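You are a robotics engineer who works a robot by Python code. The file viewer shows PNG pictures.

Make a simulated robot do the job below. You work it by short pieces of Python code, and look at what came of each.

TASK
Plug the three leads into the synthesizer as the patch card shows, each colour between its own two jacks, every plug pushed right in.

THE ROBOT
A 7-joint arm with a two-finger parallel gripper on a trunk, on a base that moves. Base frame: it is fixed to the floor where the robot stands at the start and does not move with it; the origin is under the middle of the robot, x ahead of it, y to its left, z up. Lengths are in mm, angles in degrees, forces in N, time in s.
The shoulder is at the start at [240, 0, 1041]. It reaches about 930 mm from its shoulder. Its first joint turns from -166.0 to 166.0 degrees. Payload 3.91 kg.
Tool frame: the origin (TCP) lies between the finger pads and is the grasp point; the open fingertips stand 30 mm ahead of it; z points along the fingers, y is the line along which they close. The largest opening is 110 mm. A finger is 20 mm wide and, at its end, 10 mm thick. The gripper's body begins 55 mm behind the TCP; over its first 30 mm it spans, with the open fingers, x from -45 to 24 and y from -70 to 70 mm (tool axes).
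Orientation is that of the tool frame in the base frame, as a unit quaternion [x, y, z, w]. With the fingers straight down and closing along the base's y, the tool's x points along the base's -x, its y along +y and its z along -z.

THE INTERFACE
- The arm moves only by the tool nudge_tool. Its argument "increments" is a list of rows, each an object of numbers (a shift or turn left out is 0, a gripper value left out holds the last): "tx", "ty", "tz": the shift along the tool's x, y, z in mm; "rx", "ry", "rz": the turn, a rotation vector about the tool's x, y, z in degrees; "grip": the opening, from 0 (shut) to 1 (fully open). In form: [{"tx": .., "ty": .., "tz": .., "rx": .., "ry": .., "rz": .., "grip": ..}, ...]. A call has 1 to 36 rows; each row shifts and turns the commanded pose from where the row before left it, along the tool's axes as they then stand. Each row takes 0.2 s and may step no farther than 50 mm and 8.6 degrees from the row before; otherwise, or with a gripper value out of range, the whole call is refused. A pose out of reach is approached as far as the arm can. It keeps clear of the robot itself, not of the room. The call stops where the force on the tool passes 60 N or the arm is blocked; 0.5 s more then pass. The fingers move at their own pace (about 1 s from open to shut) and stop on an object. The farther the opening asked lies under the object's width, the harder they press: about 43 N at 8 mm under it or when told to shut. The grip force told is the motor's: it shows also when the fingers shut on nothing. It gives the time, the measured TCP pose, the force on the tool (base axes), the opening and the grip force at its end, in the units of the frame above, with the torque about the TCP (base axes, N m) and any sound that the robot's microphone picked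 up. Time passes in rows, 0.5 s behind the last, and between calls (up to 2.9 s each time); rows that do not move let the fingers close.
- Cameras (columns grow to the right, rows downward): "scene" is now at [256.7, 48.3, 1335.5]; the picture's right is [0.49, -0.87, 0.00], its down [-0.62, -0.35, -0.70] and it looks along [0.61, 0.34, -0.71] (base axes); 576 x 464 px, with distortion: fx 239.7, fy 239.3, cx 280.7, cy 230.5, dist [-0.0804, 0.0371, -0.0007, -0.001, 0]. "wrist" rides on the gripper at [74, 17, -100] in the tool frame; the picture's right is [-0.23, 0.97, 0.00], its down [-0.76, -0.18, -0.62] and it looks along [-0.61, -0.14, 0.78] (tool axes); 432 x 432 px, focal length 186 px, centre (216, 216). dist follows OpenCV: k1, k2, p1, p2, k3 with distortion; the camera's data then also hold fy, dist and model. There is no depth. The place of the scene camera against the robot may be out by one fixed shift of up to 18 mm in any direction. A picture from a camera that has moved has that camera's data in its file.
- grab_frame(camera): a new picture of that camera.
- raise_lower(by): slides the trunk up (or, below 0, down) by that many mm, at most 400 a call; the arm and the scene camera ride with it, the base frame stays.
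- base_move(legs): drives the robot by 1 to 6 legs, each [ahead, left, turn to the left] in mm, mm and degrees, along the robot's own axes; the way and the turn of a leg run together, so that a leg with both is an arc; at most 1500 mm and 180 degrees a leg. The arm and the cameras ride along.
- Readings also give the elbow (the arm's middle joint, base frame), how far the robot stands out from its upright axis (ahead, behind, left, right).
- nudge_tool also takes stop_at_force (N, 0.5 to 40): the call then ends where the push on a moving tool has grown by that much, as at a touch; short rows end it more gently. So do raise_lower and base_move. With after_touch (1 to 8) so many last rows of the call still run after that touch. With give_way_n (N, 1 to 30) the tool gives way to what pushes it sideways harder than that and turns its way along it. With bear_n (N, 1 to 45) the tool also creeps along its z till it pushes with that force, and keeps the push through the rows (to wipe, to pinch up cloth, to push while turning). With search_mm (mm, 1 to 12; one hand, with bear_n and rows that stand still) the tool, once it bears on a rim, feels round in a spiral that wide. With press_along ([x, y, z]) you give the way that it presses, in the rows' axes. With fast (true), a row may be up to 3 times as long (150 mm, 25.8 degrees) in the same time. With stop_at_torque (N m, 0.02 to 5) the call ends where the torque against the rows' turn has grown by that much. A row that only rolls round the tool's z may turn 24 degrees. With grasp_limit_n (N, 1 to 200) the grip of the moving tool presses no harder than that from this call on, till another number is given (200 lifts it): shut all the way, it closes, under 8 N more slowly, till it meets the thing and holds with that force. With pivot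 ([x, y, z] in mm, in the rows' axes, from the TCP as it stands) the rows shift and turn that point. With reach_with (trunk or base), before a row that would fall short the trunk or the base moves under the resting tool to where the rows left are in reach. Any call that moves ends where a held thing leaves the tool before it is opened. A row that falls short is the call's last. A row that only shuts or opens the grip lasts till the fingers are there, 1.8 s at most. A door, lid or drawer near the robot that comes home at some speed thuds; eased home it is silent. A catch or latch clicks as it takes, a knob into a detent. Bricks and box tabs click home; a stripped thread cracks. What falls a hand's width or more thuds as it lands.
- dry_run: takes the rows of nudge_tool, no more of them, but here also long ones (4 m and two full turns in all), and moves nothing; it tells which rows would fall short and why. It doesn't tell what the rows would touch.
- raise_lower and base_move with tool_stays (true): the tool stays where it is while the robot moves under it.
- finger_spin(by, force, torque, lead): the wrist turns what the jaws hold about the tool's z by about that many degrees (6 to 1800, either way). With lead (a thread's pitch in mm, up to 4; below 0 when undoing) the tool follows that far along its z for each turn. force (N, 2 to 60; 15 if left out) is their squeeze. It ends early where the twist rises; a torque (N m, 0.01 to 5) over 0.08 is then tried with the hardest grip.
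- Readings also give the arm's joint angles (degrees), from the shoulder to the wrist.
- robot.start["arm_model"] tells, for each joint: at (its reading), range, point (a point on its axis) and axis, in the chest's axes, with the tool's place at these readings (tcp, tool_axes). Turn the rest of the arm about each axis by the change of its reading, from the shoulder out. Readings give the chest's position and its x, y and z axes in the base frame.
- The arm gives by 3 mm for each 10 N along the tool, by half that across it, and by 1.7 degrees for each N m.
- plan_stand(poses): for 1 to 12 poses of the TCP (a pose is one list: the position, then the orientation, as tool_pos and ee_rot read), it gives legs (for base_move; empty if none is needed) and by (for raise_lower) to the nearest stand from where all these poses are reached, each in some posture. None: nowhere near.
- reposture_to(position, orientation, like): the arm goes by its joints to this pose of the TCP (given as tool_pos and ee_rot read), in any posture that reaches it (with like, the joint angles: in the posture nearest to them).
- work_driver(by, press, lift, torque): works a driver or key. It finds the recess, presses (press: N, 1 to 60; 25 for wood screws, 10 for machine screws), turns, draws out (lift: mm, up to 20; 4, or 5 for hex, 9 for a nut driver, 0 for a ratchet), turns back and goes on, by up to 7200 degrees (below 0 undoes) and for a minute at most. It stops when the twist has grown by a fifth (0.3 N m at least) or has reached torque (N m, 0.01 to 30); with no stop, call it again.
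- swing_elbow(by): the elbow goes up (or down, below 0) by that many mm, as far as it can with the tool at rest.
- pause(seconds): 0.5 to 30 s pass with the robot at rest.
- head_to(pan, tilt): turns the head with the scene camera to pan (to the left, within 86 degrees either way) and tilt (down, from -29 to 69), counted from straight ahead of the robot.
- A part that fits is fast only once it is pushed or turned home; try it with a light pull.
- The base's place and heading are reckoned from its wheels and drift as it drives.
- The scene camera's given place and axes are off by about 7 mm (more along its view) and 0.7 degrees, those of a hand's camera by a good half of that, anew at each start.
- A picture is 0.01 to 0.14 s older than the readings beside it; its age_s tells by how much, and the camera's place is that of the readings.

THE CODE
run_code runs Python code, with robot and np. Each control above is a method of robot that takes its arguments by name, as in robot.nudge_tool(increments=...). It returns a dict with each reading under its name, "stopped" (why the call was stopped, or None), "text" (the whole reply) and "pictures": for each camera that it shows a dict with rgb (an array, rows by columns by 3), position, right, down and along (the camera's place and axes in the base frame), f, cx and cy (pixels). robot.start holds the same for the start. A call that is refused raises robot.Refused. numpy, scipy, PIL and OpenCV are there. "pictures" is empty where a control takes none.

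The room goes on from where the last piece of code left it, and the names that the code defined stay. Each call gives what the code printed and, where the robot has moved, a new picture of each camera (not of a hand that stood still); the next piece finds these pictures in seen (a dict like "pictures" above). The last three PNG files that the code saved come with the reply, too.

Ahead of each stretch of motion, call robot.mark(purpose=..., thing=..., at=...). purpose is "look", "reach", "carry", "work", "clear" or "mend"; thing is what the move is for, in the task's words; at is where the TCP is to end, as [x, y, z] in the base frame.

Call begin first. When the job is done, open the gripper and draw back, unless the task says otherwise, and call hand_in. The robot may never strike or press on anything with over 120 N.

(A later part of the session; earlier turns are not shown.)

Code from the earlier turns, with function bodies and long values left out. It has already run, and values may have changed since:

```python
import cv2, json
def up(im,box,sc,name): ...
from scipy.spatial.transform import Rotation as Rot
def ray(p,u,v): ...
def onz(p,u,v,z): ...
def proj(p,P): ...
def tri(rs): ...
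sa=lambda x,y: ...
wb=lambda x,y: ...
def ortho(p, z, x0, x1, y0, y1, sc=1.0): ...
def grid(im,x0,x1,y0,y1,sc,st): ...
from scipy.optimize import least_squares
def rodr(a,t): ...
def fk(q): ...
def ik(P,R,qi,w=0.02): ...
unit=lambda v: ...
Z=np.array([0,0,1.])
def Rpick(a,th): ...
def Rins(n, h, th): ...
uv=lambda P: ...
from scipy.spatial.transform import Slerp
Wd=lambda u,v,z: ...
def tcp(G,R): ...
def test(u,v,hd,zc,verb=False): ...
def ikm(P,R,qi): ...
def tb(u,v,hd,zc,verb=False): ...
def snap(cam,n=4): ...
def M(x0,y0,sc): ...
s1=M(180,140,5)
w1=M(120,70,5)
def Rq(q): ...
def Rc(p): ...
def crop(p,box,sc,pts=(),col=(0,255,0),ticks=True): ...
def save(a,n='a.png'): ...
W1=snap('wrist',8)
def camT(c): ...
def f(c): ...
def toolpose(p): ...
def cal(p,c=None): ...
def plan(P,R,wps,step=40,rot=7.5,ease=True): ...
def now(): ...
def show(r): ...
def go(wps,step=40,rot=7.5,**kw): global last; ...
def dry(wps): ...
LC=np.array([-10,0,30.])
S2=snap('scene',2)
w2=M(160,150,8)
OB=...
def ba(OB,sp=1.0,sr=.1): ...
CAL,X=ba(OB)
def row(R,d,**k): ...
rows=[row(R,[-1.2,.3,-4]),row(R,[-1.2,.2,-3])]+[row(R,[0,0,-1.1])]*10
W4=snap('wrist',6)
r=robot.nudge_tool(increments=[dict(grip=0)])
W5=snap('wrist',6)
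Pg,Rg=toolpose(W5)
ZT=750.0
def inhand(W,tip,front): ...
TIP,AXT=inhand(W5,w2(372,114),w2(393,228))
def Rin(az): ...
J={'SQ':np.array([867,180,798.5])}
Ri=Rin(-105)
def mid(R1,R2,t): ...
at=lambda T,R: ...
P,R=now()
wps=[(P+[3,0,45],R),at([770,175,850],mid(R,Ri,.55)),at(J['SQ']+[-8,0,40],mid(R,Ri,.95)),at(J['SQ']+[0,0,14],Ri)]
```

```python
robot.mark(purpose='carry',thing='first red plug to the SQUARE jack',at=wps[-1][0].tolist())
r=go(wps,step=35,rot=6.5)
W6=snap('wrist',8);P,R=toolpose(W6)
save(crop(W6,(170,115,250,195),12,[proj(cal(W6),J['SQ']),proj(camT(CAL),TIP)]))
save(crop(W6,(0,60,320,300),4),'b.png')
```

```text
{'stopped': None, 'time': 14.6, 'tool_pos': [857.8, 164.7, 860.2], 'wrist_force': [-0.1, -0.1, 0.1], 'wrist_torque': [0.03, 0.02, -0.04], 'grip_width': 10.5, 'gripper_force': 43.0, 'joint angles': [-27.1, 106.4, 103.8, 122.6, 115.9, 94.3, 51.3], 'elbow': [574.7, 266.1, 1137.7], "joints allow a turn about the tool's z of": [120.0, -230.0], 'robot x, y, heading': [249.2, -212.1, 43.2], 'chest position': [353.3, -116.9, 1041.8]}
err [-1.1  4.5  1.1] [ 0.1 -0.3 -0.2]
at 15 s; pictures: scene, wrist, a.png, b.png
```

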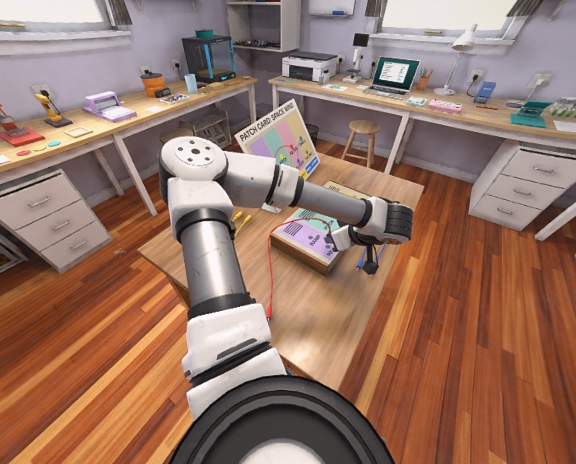

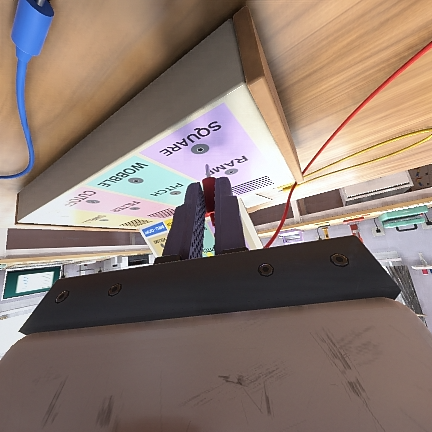

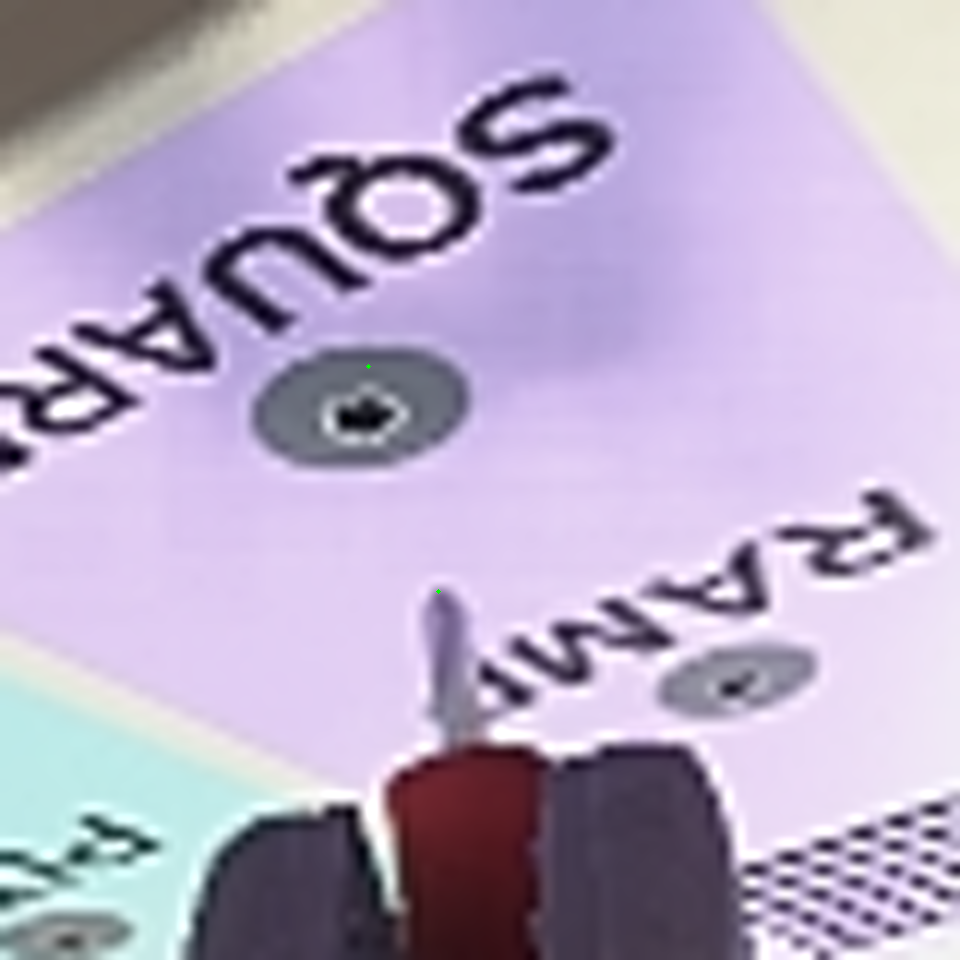

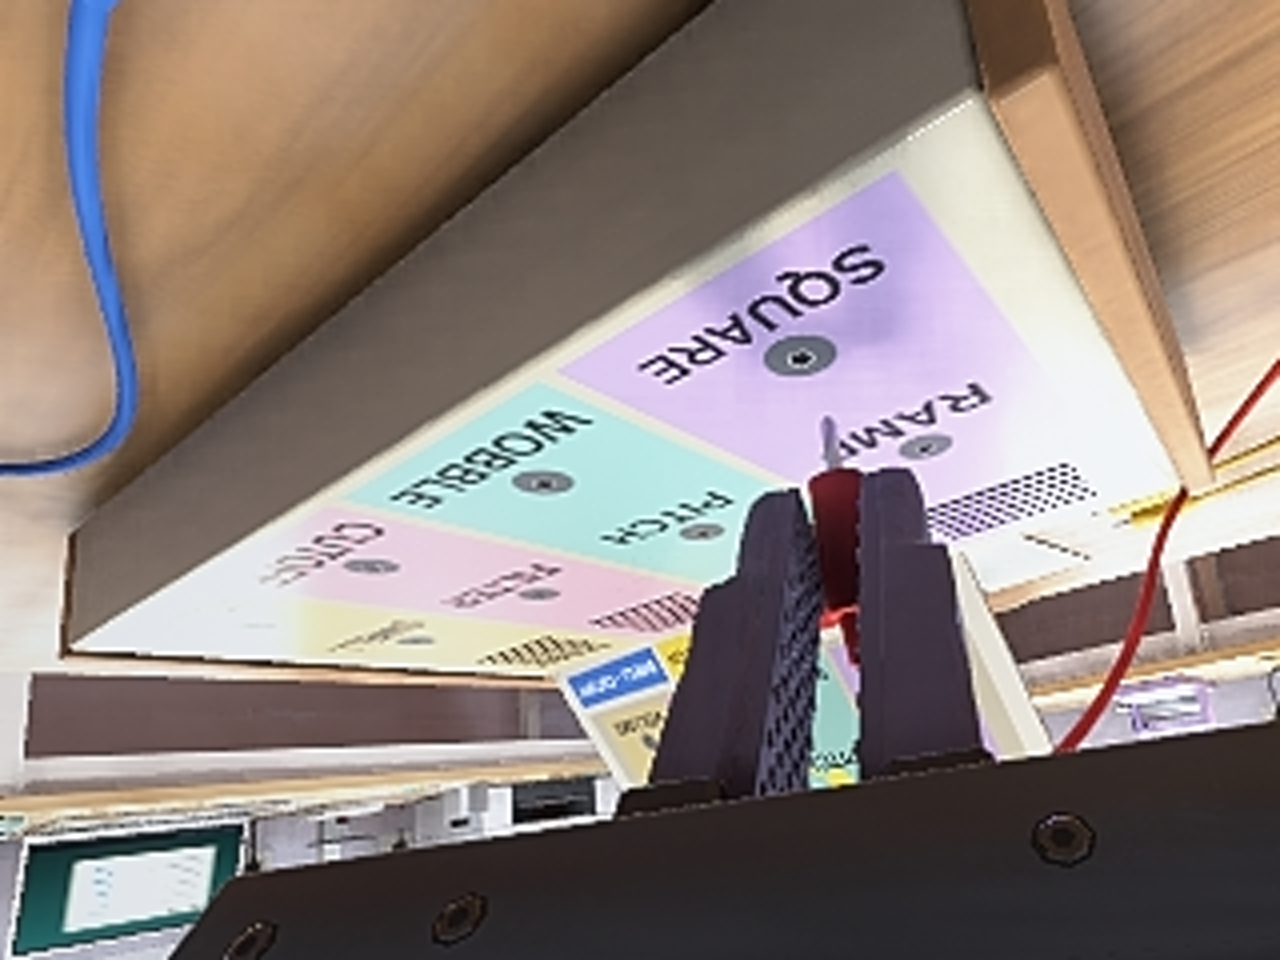

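```python
a6=M(170,115,12);b6=M(0,60,4)
OB['SQ'].append((W6,a6(361,410)));OB['RA'].append((W6,a6(737,682)));OB['pc'].append((W6,b6(899,169)));OB['flt'].append((W6,b6(1056,60)))
OB['WO']=[(W1,w1(291,741)),(W6,b6(543,484))];OB['PI']=[(W1,w1(388,775)),(W6,b6(702,531))]
OB['CU']=[(W1,w1(252,836)),(W6,b6(372,567))];OB['FI']=[(W1,w1(342,864)),(W6,b6(538,594))];OB['SW']=[(W1,w1(301,939)),(W6,b6(415,640))]
OB['r1tip'].append((W4,w2(378,114)));OB['r2tip'].append((W4,w2(765,30)))
CAL,X=ba(OB,sp=1.5)
TIP,AXT=inhand(W5,w2(372,114),w2(393,228))
P,R=toolpose(W6);print('tip',P+R@TIP,R@AXT*100)
for z in (798,800,802): print(z,[onz(cal(W6),*OB[n][-1][1],z) for n in('SQ','RA','WO')])
```

```text
cal [-1.57, 3.69, 3.53, -0.05, 0.26, -0.24] [0.59, 0.51, 0.57, 0.17, 0.23, 0.17] rms 0.42
[[-0.4 -0.6 -0.6]
 [ 1.   0.4  0.7]
 [-1.  -1.2 -1.1]
 [ 0.6  0.6  0.5]
 [-0.2  0.7  0.5]]
SQ [867.7 180.3 799.5] [1.2 0.9 1.2]
RA [861.9 239.7 799.4] [1.3 0.9 1.3]
flb [807.1 139.7 752.3] [1.6 1.  1.8]
flt [807.6 139.7 801.8] [1.  0.8 1.1]
pc [831.8 146.8 799.5] [1.1 0.8 1.2]
b1f [899.4  85.1 755.6] [2.3 1.2 1.9]
b2f [906.7  46.1 755.3] [2.3 1.3 1.9]
r1tip [663.  154.8 757.1] [0.8 1.  1.9]
r2tip [623.6 152.4 756.5] [0.8 1.  1.8]
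r1f [662.2 167.8 756.8] [0.8 1.  2.2]
r1r [661.1 195.9 755.7] [0.8 0.9 2.7]
WO [949.9 189.  799.8] [2.  1.5 1.4]
PI [944.2 248.5 799.3] [1.9 1.7 1.5]
CU [1033.3  198.1  799.3] [2.7 1.6 1.5]
FI [1027.4  257.   799.5] [2.5 1.8 1.6]
SW [1108.5  264.1  799.8] [3.2 1.9 1.7]
tip [14.2 -0.4 50. ] front [ 6.   0.1 40.4] axis [0.648, -0.0, 0.761]
tip [866.2 184.6 813.7] [   0.5    0.2 -100. ]
798 [array([870.3, 185.1, 798. ]), array([864.6, 246.6, 798. ]), array([955.5, 194.6, 798. ])]
800 [array([869. , 182.1, 800. ]), array([863.4, 242.4, 800. ]), array([952.2, 191.5, 800. ])]
802 [array([867.6, 179.2, 802. ]), array([862.1, 238.1, 802. ]), array([948.9, 188.4, 802. ])]
at 15 s; pictures: none, as the robot has not moved
```

```python
robot.mark(purpose='work',thing='push the red plug into the SQUARE jack',at=(P+[2.3,-3.6,-27]).tolist())
r=robot.nudge_tool(increments=[row(R,[1.5,-2.4,-5]),row(R,[.8,-1.2,-4.5])]);show(r)
W7=snap('wrist',8);P,R=toolpose(W7);T=P+R@TIP;print(T)
save(crop(W7,(170,125,250,205),12,proj(cal(W7),[T,T-[0,0,2],T-[0,0,4],T-[0,0,6]])))
def ring(W,Jp,z=800.5,rad=7):
    c=cal(W);h=14;sc=5
    im=ortho(c,z,Jp[0]-h,Jp[0]+h,Jp[1]-h,Jp[1]+h,sc).astype(np.float32);g=im.mean(2)
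    n=int(9.5*sc);yy,xx=np.mgrid[-n:n+1,-n:n+1];rr=np.hypot(xx,yy)/sc
    t=np.clip((rr-rad)/1.0+.5,0,1).astype(np.float32);m=((rr>3.5)&(rr<9.5)).astype(np.float32)
    cc=cv2.matchTemplate(g,t,cv2.TM_CCOEFF_NORMED,mask=m);cc=np.nan_to_num(cc);i,j=np.unravel_index(cc.argmax(),cc.shape)
    return np.array([Jp[0]+h-(i+n)/sc,Jp[1]+h-(j+n)/sc,z]),round(float(cc.max()),2)
for W in (W6,W7):
    q={n:ring(W,X[n]) for n in('SQ','RA','WO','PI')};print(q)
    print([np.linalg.norm(q[a][0]-q[b][0]).round(1) for a,b in(('SQ','RA'),('SQ','WO'),('RA','PI'),('WO','PI'))])
```

```text
{'stopped': None, 'time': 15.5, 'tool_pos': [862.8, 158.3, 851.6], 'wrist_force': [-0.5, 0.5, -0.7], 'wrist_torque': [-0.03, 0.03, 0.03], 'grip_width': 10.5, 'gripper_force': 43.2, 'joint angles': [-25.9, 105.5, 104.8, 122.2, 116.5, 94.3, 50.4], 'elbow': [581.8, 267.1, 1130.5], "joints allow a turn about the tool's z of": [120.0, -230.0], 'robot x, y, heading': [249.2, -212.1, 43.2], 'chest position': [353.3, -116.8, 1041.7]}
[868.1 178.5 803.3]
{'SQ': (array([868.5, 181.3, 800.5]), 0.87), 'RA': (array([863.1, 240.9, 800.5]), 0.91), 'WO': (array([950.5, 190. , 800.5]), 0.92), 'PI': (array([945.2, 249.5, 800.5]), 0.93)}
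[np.float64(59.9), np.float64(82.4), np.float64(82.6), np.float64(59.8)]
{'SQ': (array([867.7, 179.9, 800.5]), 0.84), 'RA': (array([860.5, 239.1, 800.5]), 0.65), 'WO': (array([949.1, 188.6, 800.5]), 0.94), 'PI': (array([943.2, 246.9, 800.5]), 0.28)}
[np.float64(59.7), np.float64(81.8), np.float64(83.1), np.float64(58.6)]
at 15 s; pictures: scene, wrist, a.png
```

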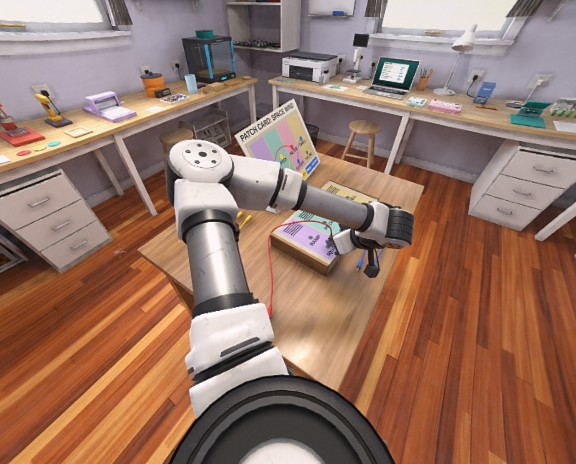

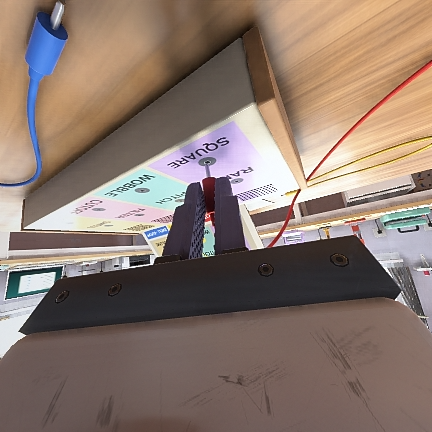

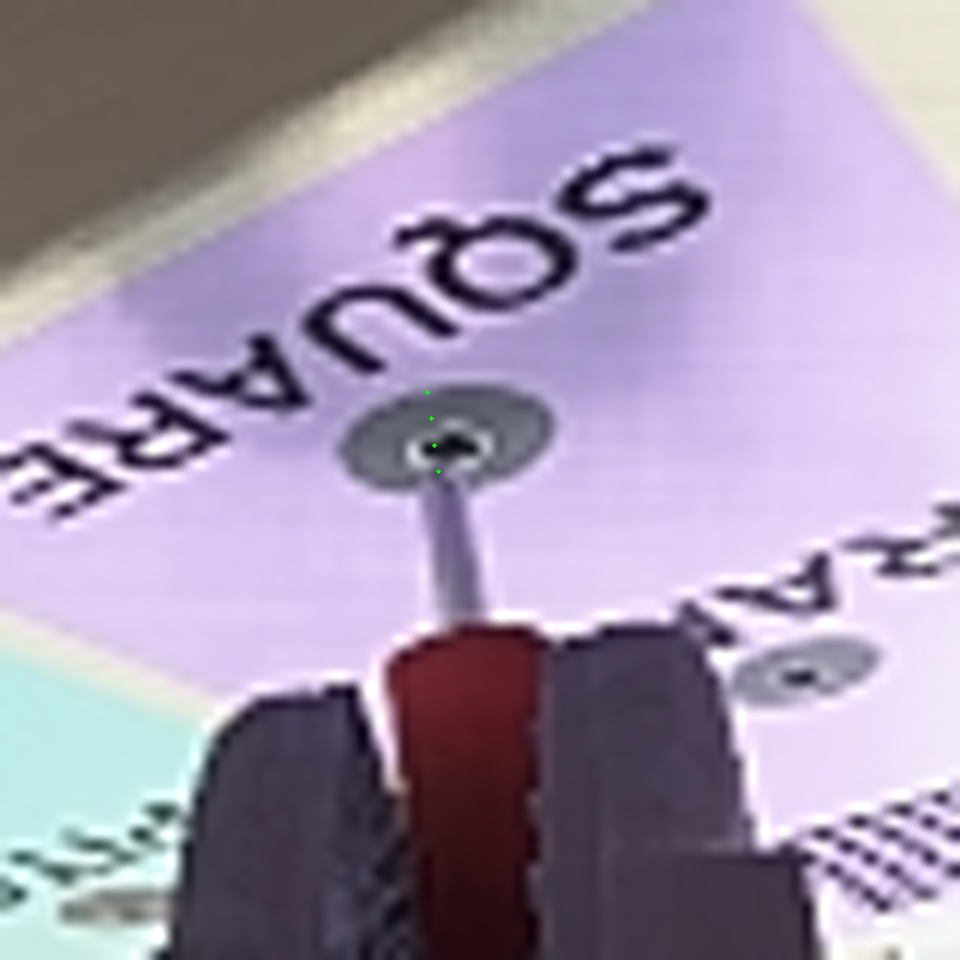

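```python
def look(n='a.png'):
    W=snap('wrist',6);P,R=toolpose(W);T=P+R@TIP;print('tip',T,'axis',R@AXT*57.3)
    save(crop(W,(170,135,250,215),12,proj(cal(W),[T])),n);return W
r=robot.nudge_tool(increments=[row(R,[-.5,1.3,-.5])]+[row(R,[0,0,-1.4])]*11,stop_at_force=7);print(r['text'])
W8=look();print(ring(W8,X['SQ']),ring(W8,X['WO']))
```

```text
time: 17.5
tool_pos: [862.4, 159.9, 845.9]
ee_rot: [-0.571, 0.743, 0.21, 0.278]
wrist_force: [0.4, -0.2, 1.4]
wrist_torque: [0.06, -0.02, 0.01]
grip_width: 10.5
gripper_force: 43.1
joint angles: [-25.6, 105.3, 105.6, 122.0, 117.2, 94.2, 49.9]
elbow: [585.4, 265.3, 1126.5]
joints allow a turn about the tool's z of: [130.0, -230.0]
trunk travel left (down, up): [-557.0, 125.0]
robot x, y, heading: [249.2, -212.1, 43.2]
stands out: [730.0, 340.0, 340.0, 340.0]
chest position: [353.3, -116.8, 1041.7]
chest axes: [[0.7275, 0.6861, 0.0001], [-0.6861, 0.7275, 0.0], [-0.0001, 0.0, 1.0]]
head pan, tilt: [0.1, 44.9]
stopped in row 8: the force on the tool changed by as much as was asked; the commanded pose now lies on the row's line, as far along as the tool got
tip [869.3 178.6 800.5] axis [  0.3   0.2 -57.3]
(array([869.3, 180.9, 800.5]), 0.82) (array([951.5, 189.6, 800.5]), 0.91)
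at 18 s; pictures: scene, wrist, a.png
```

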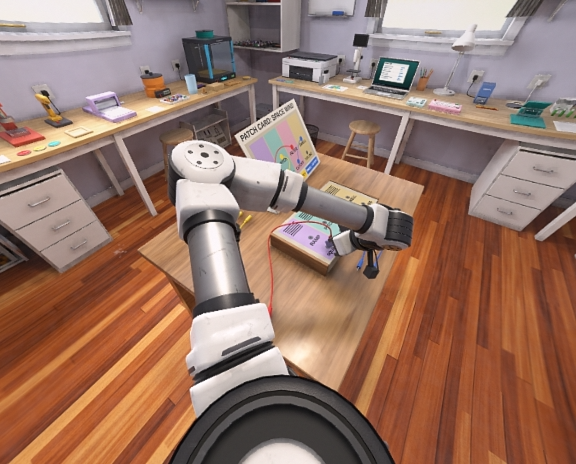

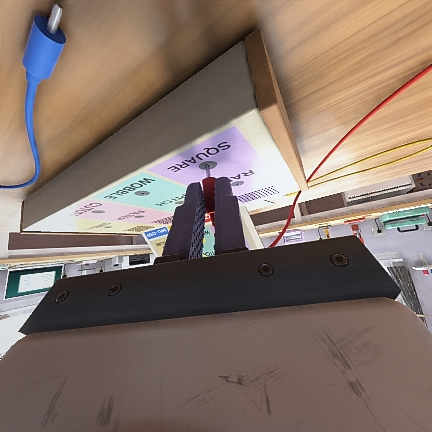

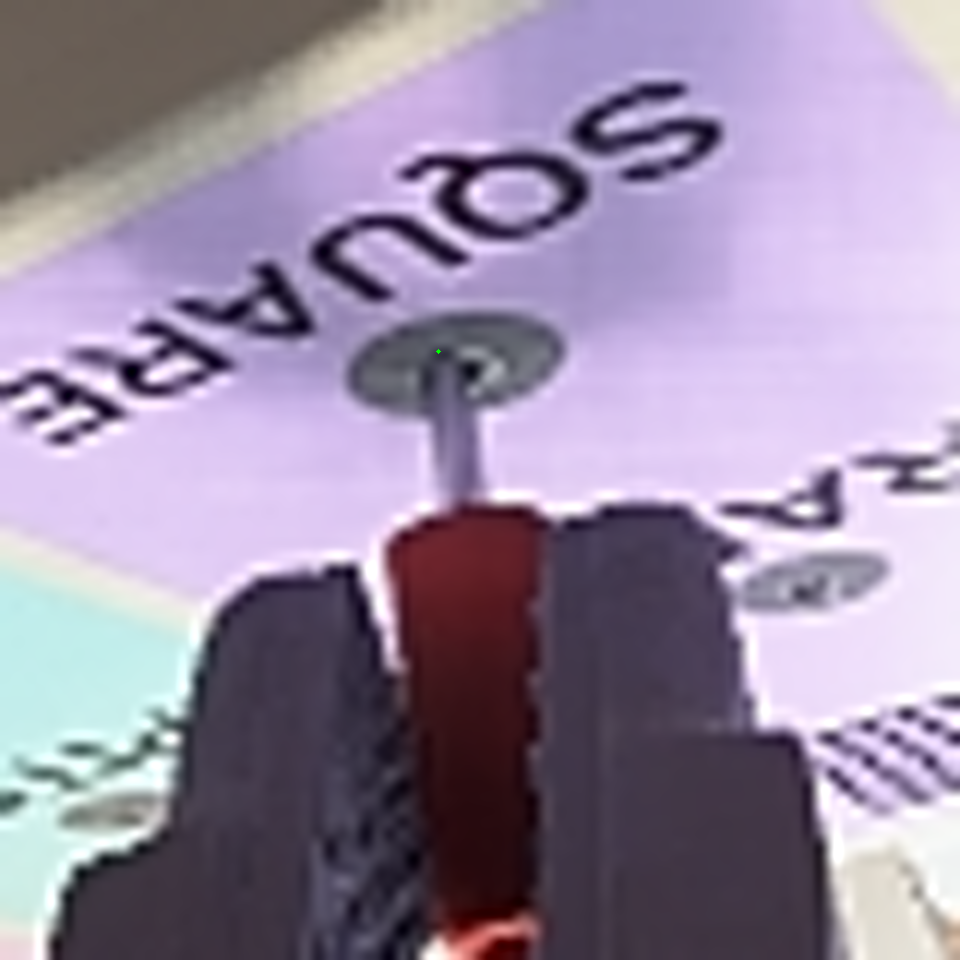

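```python
r=robot.nudge_tool(increments=[row(R,[-.2,2.0,0]),row(R,[0,0,-.5])]+[row(R,[0,0,-1.4])]*10,stop_at_force=7);print(r['text'])
W9=look();print(ring(W9,X['SQ']),ring(W9,X['WO']))
```

```text
time: 20.3
tool_pos: [863.9, 161.9, 835.3]
ee_rot: [-0.571, 0.745, 0.209, 0.273]
wrist_force: [-0.5, -0.5, -3.9]
wrist_torque: [-0.08, 0.05, -0.03]
grip_width: 10.5
gripper_force: 43.9
joint angles: [-25.4, 104.6, 106.8, 121.5, 118.0, 93.4, 49.9]
elbow: [587.5, 266.5, 1121.2]
joints allow a turn about the tool's z of: [130.0, -240.0]
trunk travel left (down, up): [-557.0, 125.0]
robot x, y, heading: [249.1, -212.2, 43.2]
stands out: [732.0, 340.0, 340.0, 340.0]
chest position: [353.5, -116.7, 1041.4]
chest axes: [[0.7276, 0.686, -0.0003], [-0.686, 0.7276, 0.0001], [0.0003, 0.0001, 1.0]]
head pan, tilt: [0.1, 44.9]
stopped in row 12: the force on the tool changed by as much as was asked; the commanded pose now lies on the row's line, as far along as the tool got
tip [868.7 181.1 788.9] axis [ -0.1  -0.1 -57.3]
(array([868.5, 180.3, 800.5]), 0.68) (array([949.9, 189. , 800.5]), 0.92)
at 20 s; pictures: scene, wrist, a.png
```

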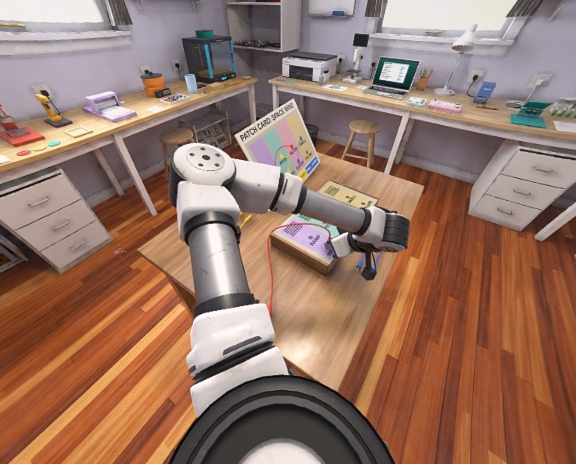

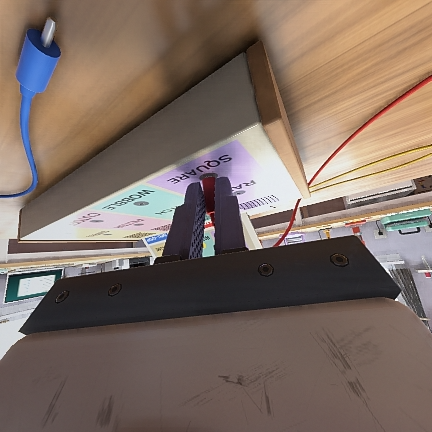

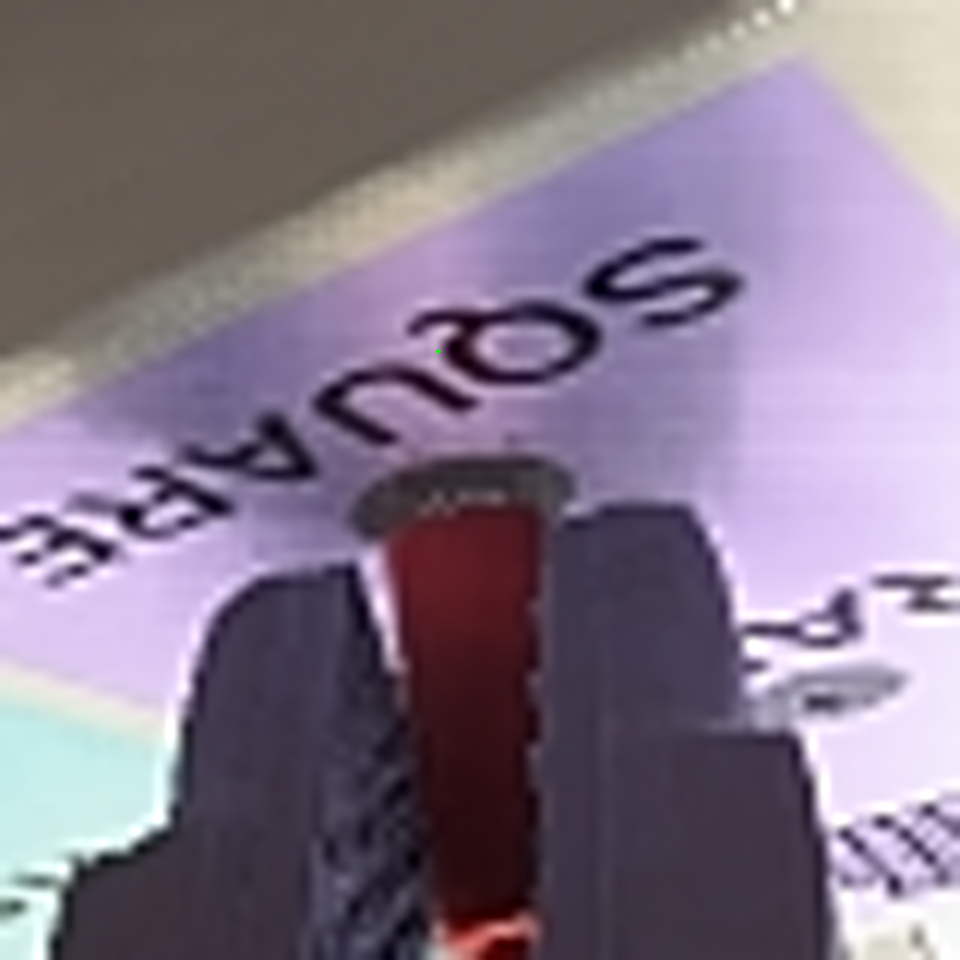

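```python
r=robot.nudge_tool(increments=[row(R,[0,0,-1.2])]*5+[{},{}],stop_at_force=22);print(r['text'])
W10=look()
```

```text
time: 21.9
tool_pos: [863.4, 161.1, 834.7]
ee_rot: [-0.57, 0.744, 0.211, 0.279]
wrist_force: [1.8, 2.4, 7.5]
mean force: [0.9, 1.91, 7.1]
wrist_torque: [0.22, -0.12, 0.0]
grip_width: 10.5
gripper_force: 43.2
joint angles: [-25.1, 104.5, 107.3, 121.6, 118.7, 93.6, 49.3]
elbow: [585.8, 268.8, 1120.6]
joints allow a turn about the tool's z of: [130.0, -240.0]
trunk travel left (down, up): [-557.0, 125.0]
robot x, y, heading: [249.2, -212.1, 43.2]
stands out: [732.0, 340.0, 340.0, 340.0]
chest position: [353.1, -116.9, 1041.8]
chest axes: [[0.7275, 0.6861, 0.0004], [-0.6861, 0.7275, -0.0001], [-0.0004, -0.0002, 1.0]]
head pan, tilt: [0.1, 44.9]
tip [870.1 180.7 788.3] axis [  0.2   0.4 -57.3]
at 22 s; pictures: scene, wrist, a.png
```

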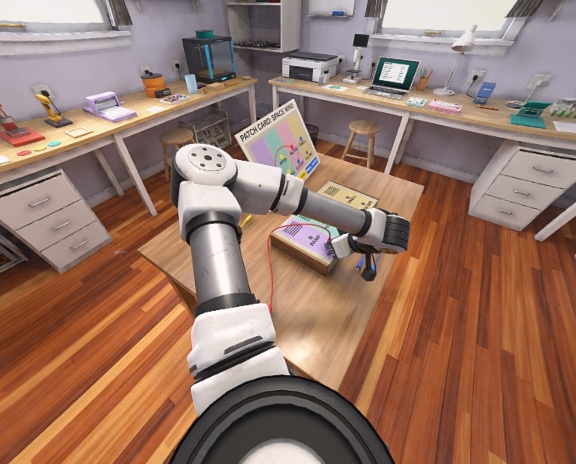

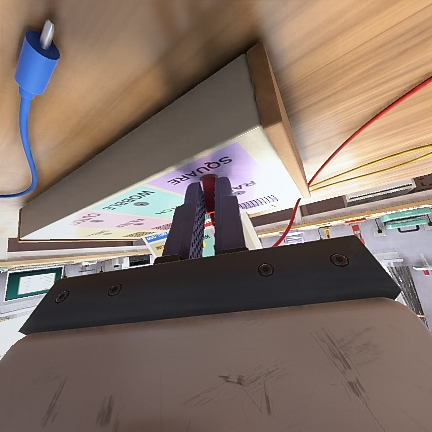

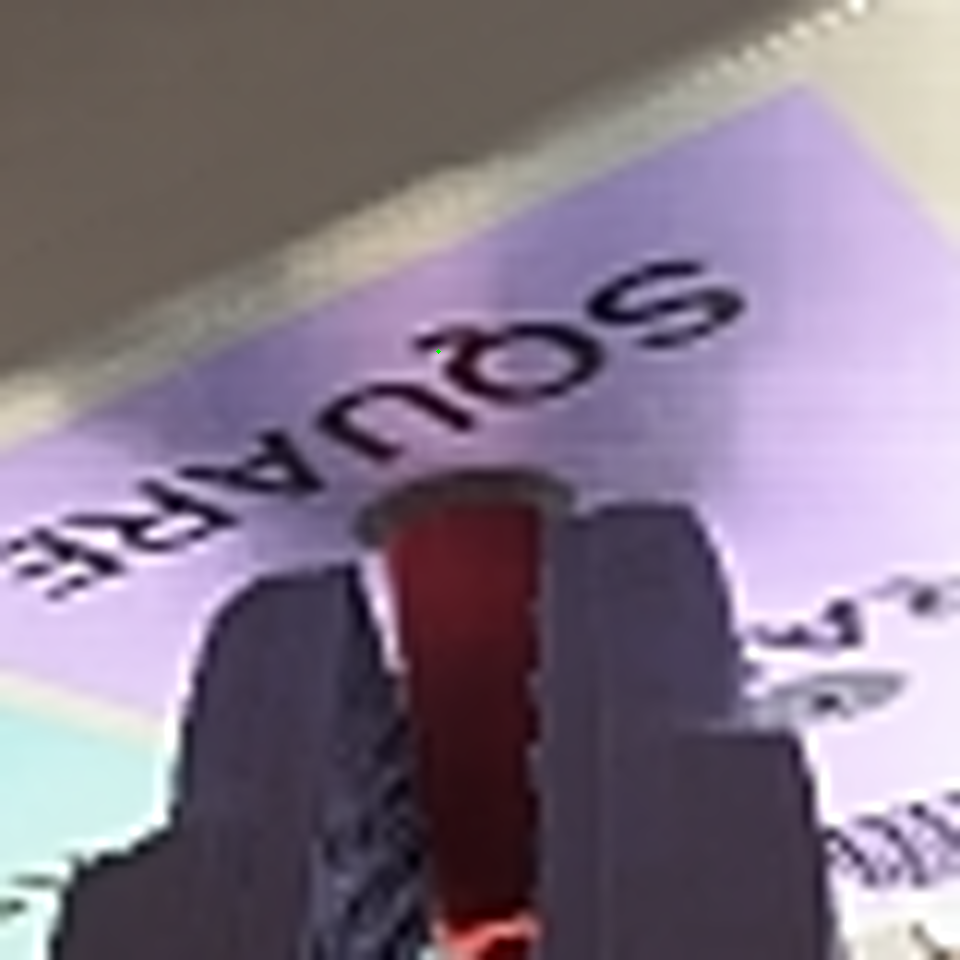

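```python
r=robot.nudge_tool(increments=[row(R,[0.1,.25,-1.3])]*5+[{},{}],stop_at_force=18);print(r['text'])
W11=look()
```

```text
time: 23.5
tool_pos: [863.4, 161.2, 832.7]
ee_rot: [-0.569, 0.743, 0.214, 0.281]
wrist_force: [-0.4, 0.2, 15.4]
mean force: [-0.73, 0.47, 15.68]
wrist_torque: [0.33, -0.03, 0.01]
grip_width: 10.5
gripper_force: 42.8
joint angles: [-24.7, 104.3, 107.7, 121.4, 119.1, 93.7, 49.1]
elbow: [589.1, 264.4, 1123.3]
joints allow a turn about the tool's z of: [130.0, -240.0]
trunk travel left (down, up): [-557.0, 125.0]
robot x, y, heading: [249.2, -212.1, 43.2]
stands out: [732.0, 340.0, 340.0, 340.0]
chest position: [352.4, -116.7, 1043.5]
chest axes: [[0.7275, 0.6861, 0.0013], [-0.6861, 0.7275, -0.0003], [-0.0011, -0.0007, 1.0]]
head pan, tilt: [0.1, 44.9]
heard: snap
tip [868.8 182.8 786.2] axis [  0.3   0.9 -57.3]
at 24 s; pictures: scene, wrist, a.png
```

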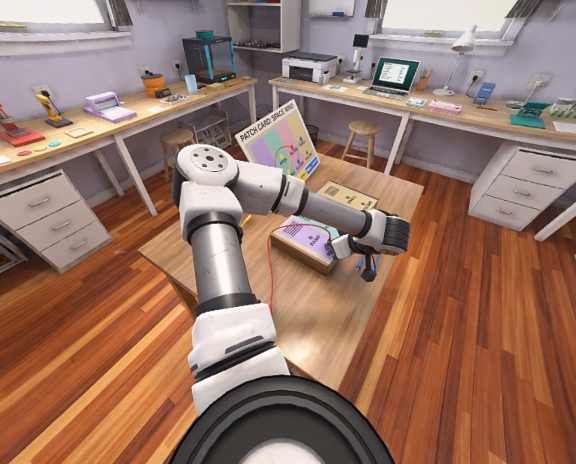

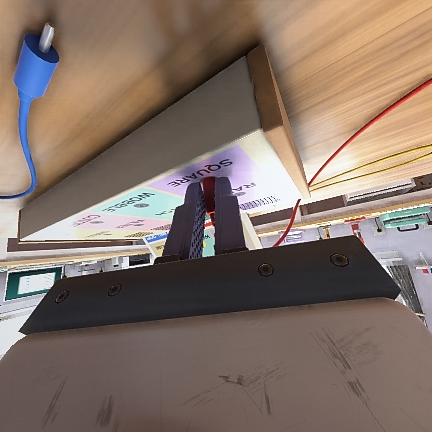

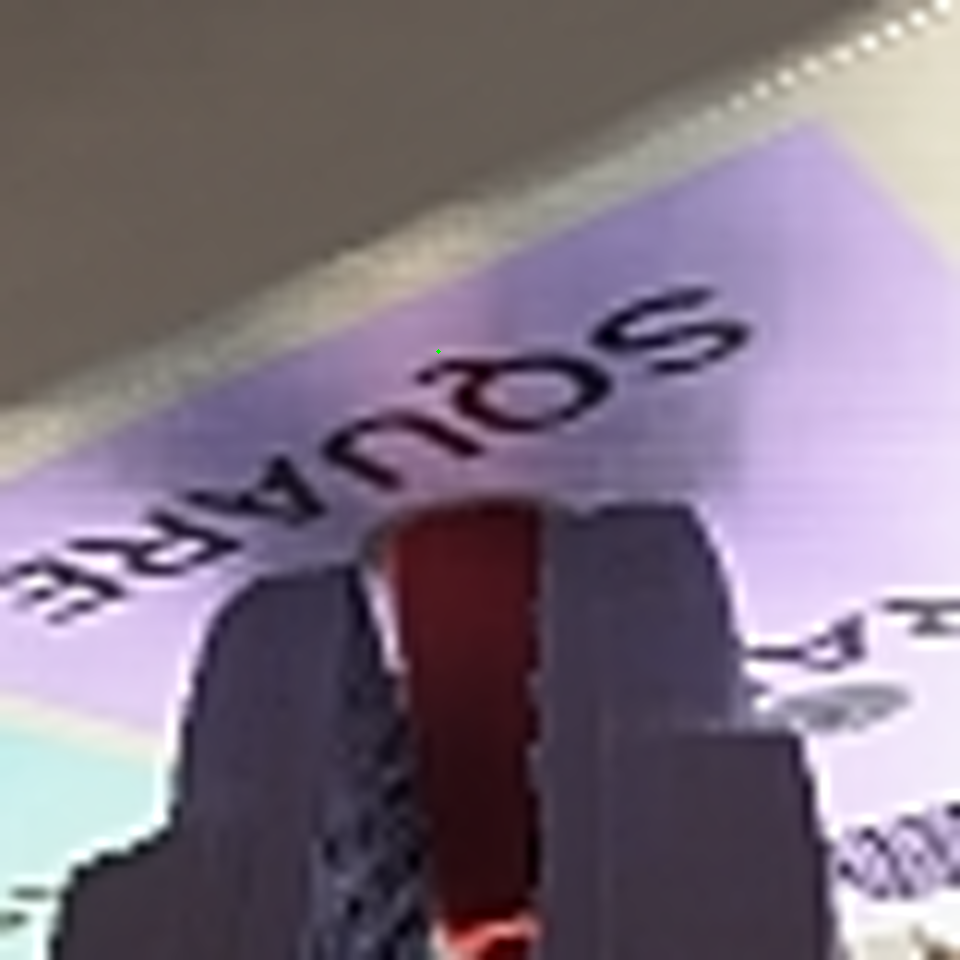

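```python
r=robot.nudge_tool(increments=[row(R,[-.1,-.3,2.0])]*4+[{},{}]);show(r)
W12=look()
```

```text
{'stopped': None, 'time': 24.8, 'tool_pos': [863.4, 161.7, 833.0], 'wrist_force': [2.4, -1.4, 1.6], 'mean force': [2.16, -0.92, 1.77], 'wrist_torque': [0.03, -0.12, -0.07], 'grip_width': 10.5, 'gripper_force': 43.5, 'joint angles': [-25.3, 104.4, 107.3, 121.6, 118.5, 93.1, 49.6], 'elbow': [585.8, 264.0, 1120.4], "joints allow a turn about the tool's z of": [130.0, -240.0], 'robot x, y, heading': [249.2, -212.2, 43.2], 'chest position': [354.1, -115.3, 1041.4]}
tip [868.1 181.6 786.7] axis [  0.2  -0.  -57.3]
at 25 s; pictures: scene, wrist, a.png
```

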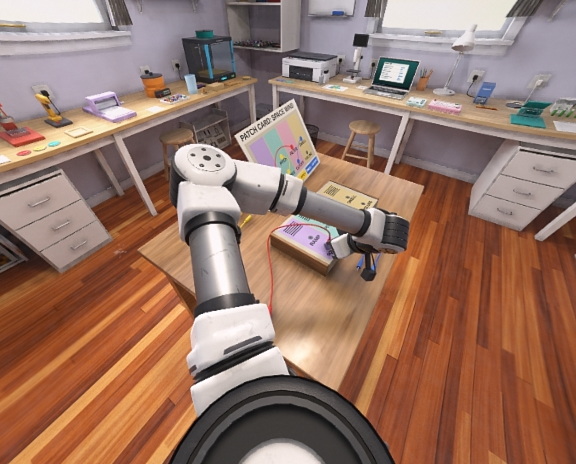

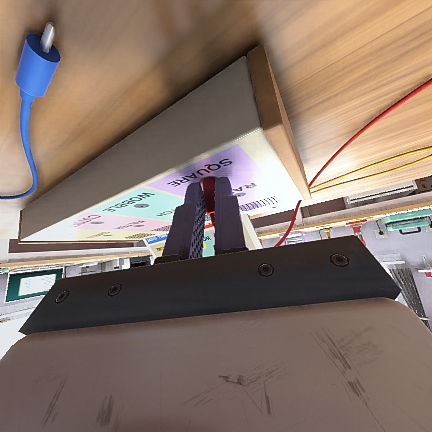

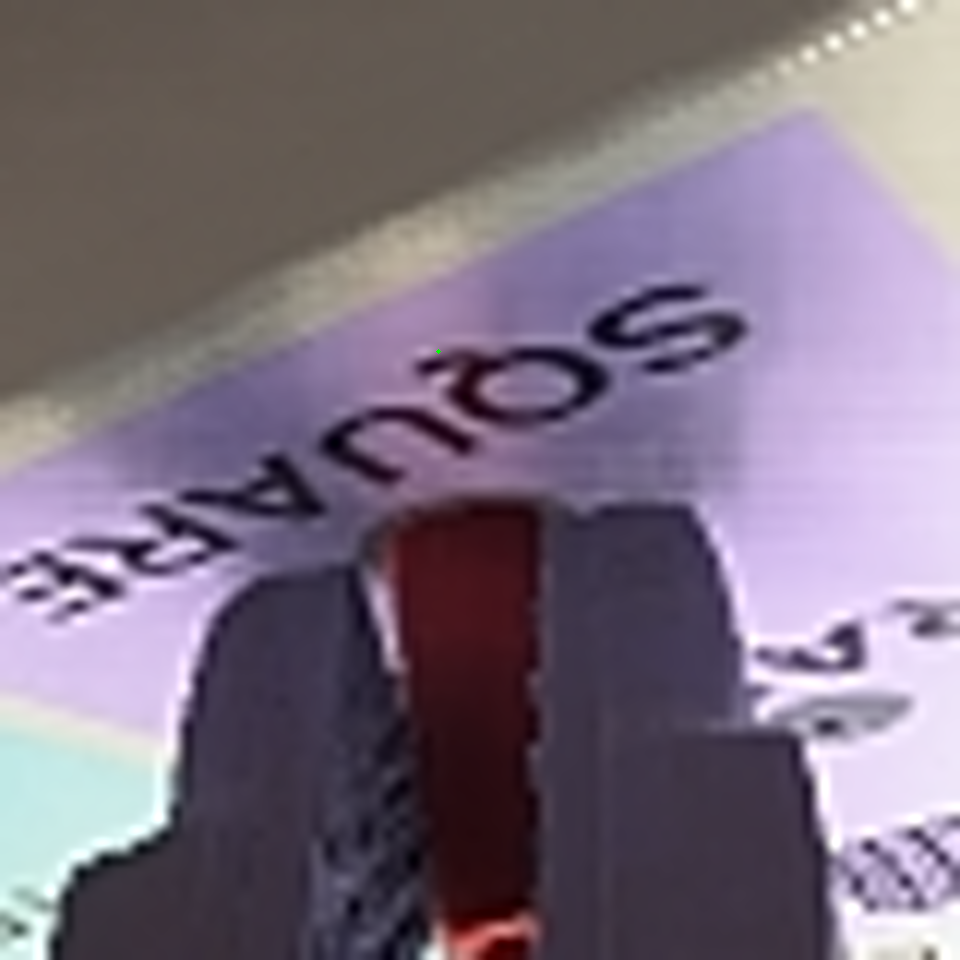

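```python
r=robot.nudge_tool(increments=[row(R,[.4,0,2.6]),{},{}]);show(r)
W12=look()
S3=snap('scene',2)
# fit scene camera offset from known points (S2 view)
s2=M(220,100,6)
SO=[(X['SQ'],s2(650,879)),(X['RA'],s2(544,825)),(X['WO'],s2(729,782)),(X['PI'],s2(629,734)),(X['CU'],s2(798,696)),(X['FI'],s2(702,653)),(X['SW'],s2(766,581)),(X['b1f'],s2(833,1003)),(X['b2f'],s2(913,1038)),(X['r1f'],s1(514,820)),(X['r2tip'],s1(481,890))]
def scal(p,c=None):
    c=SCAL if c is None else c
    R0=Rc(p);R=R0@Rot.from_rotvec(np.radians(c[3:])).as_matrix();q=dict(p);q.update(position=p['position']+R0@c[:3],right=R[:,0],down=R[:,1],along=R[:,2]);return q
o=least_squares(lambda c:np.r_[((proj(scal(S2,c),[a for a,b in SO])-[b for a,b in SO])/.4).ravel(),c[:3]/12,c[3:]/.7],np.zeros(6));SCAL=o.x;print(SCAL,o.fun)
def top(p,z,box,sc,st=50): return grid(ortho(p,z,*box,sc),*box,sc,st)
save(top(scal(S3),755,(550,950,50,450),2.5),'b.png')
```

```text
{'stopped': None, 'time': 25.5, 'tool_pos': [863.8, 162.5, 833.6], 'wrist_force': [-1.5, -2.6, -4.9], 'mean force': [-0.86, -2.39, -4.88], 'wrist_torque': [-0.17, 0.05, 0.0], 'grip_width': 10.5, 'gripper_force': 42.7, 'joint angles': [-25.4, 104.5, 107.0, 121.2, 117.8, 93.0, 50.1], 'elbow': [586.0, 266.4, 1123.2], "joints allow a turn about the tool's z of": [130.0, -240.0], 'robot x, y, heading': [249.1, -212.1, 43.2], 'chest position': [354.3, -115.1, 1041.3]}
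tip [868.8 180.8 785.5] axis [ -0.3  -0.5 -57.3]
[ 3.  13.5  6.2 -0.5 -0.1  0.1] [-0.5 -0.1  0.3 -0.5 -0.4 -0.2 -0.5 -0.3 -0.1 -0.2  0.2 -0.2  1.   1.
  0.1 -0.2 -0.5  0.3 -0.3 -0.2  0.9  0.7  0.2  1.1  0.5 -0.7 -0.1  0.2]
at 26 s; pictures: scene, wrist, a.png, b.png
```

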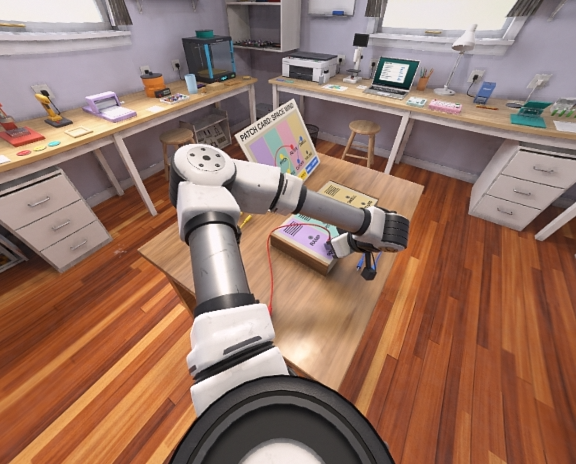

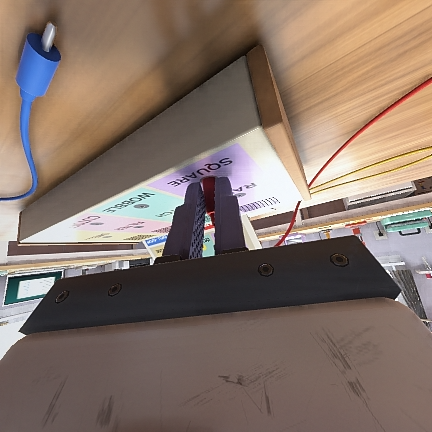

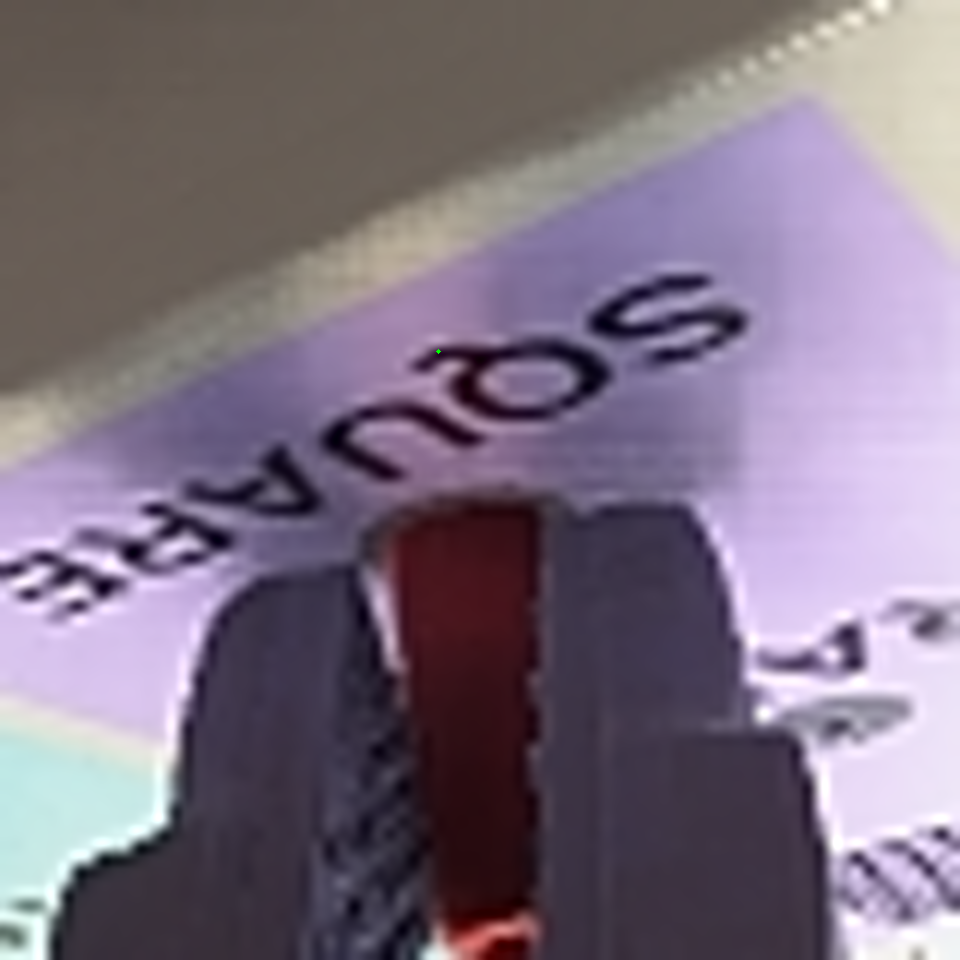

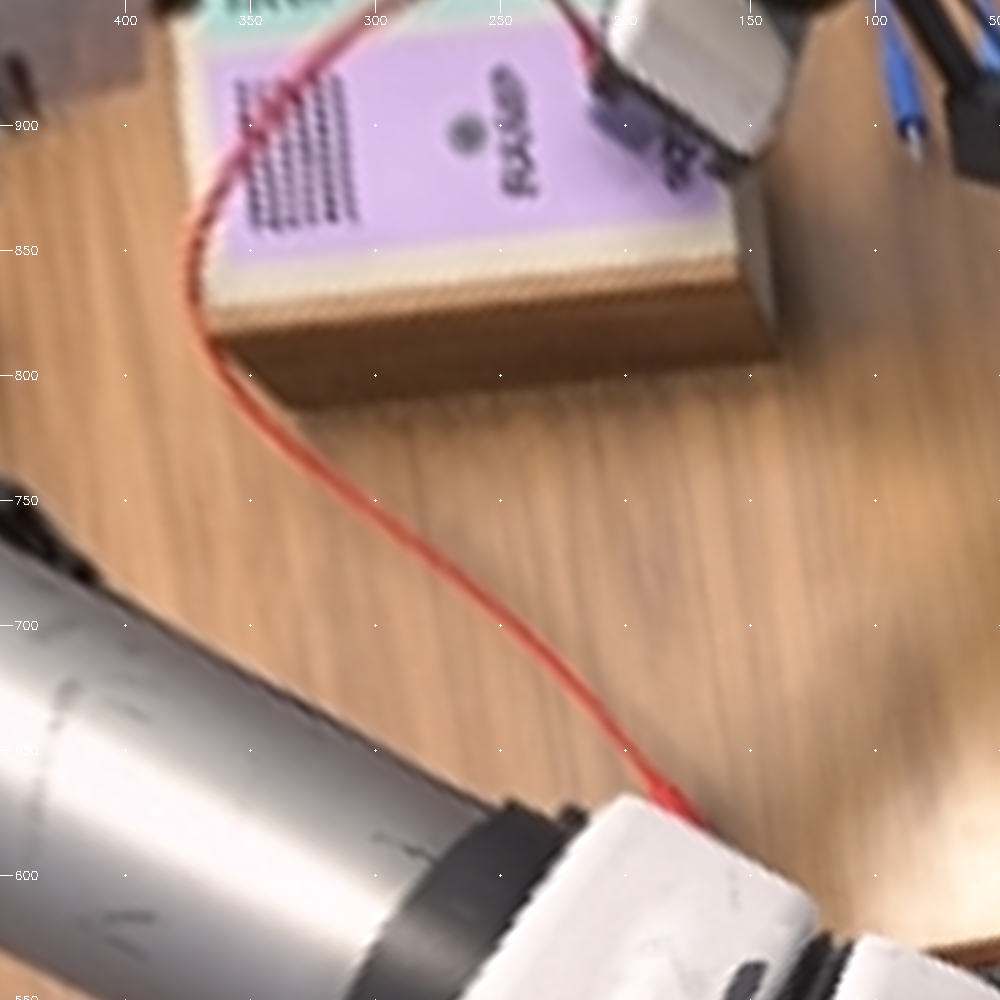

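```python
def cmask(im,col):
    h=cv2.cvtColor(im,cv2.COLOR_RGB2HSV).astype(int);H,S,Vv=h[...,0],h[...,1],h[...,2]
    if col=='r': return ((H<4)|(H>172))&(S>140)&(Vv>80)
    if col=='y': return (H>20)&(H<32)&(S>140)&(Vv>100)
    if col=='b': return (H>103)&(H<118)&(S>120)&(Vv>70)
cs=scal(S3);cw=cal(W12)
vv,uu=np.nonzero(cmask(W12['rgb'],'r'));k=(uu>270)&(vv<250);rw=[ray(cw,u,v) for u,v in zip(uu[k],vv[k])]
for px in [(580,690),(500,610),(420,540),(330,478),(250,405),(205,340),(195,250),(240,160),(320,60),(410,0)]:
    Pq=np.array([950-px[1]/2.5,450-px[0]/2.5,755]);rs=(cs['position'],unit(Pq-cs['position']))
    best=min((tri([rs,w]) for w in rw),key=lambda t:t[1][0]);print(px,best)
P,R=now()
a=unit([-.72,-.69,0]);Rp=Rpick(a,50);G=np.array([628,179,750.])
wps=[(P-R[:,2]*45,R),(np.array([770,110,915.]),mid(R,Rp,.35)),(np.array([660,160,890.]),mid(R,Rp,.85)),(G+[0,0,45]-Rp@LC,Rp)]
dry(wps+[(G-Rp@LC,Rp)])
```

```text
(580, 690) (array([687.1, 232.9, 744.1]), [11.5, 11.5])
(500, 610) (array([707.6, 251.7, 751.6]), [0.0, 0.0])
(420, 540) (array([734.3, 282.4, 754.5]), [0.1, 0.1])
(330, 478) (array([755.5, 314.2, 761.3]), [0.2, 0.2])
(250, 405) (array([776.7, 337.3, 773.9]), [0.0, 0.0])
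(205, 340) (array([754.1, 301.6, 851. ]), [1.9, 1.9])
(195, 250) (array([809.9, 331.7, 811.8]), [0.2, 0.2])
(240, 160) (array([821.8, 297.5, 838.1]), [0.0, 0.0])
(320, 60) (array([839. , 258. , 857.5]), [0.5, 0.5])
(410, 0) (array([841.4, 222.6, 863.7]), [9.3, 9.3])
15 every row is in reach
at 26 s; pictures: scene, wrist
```

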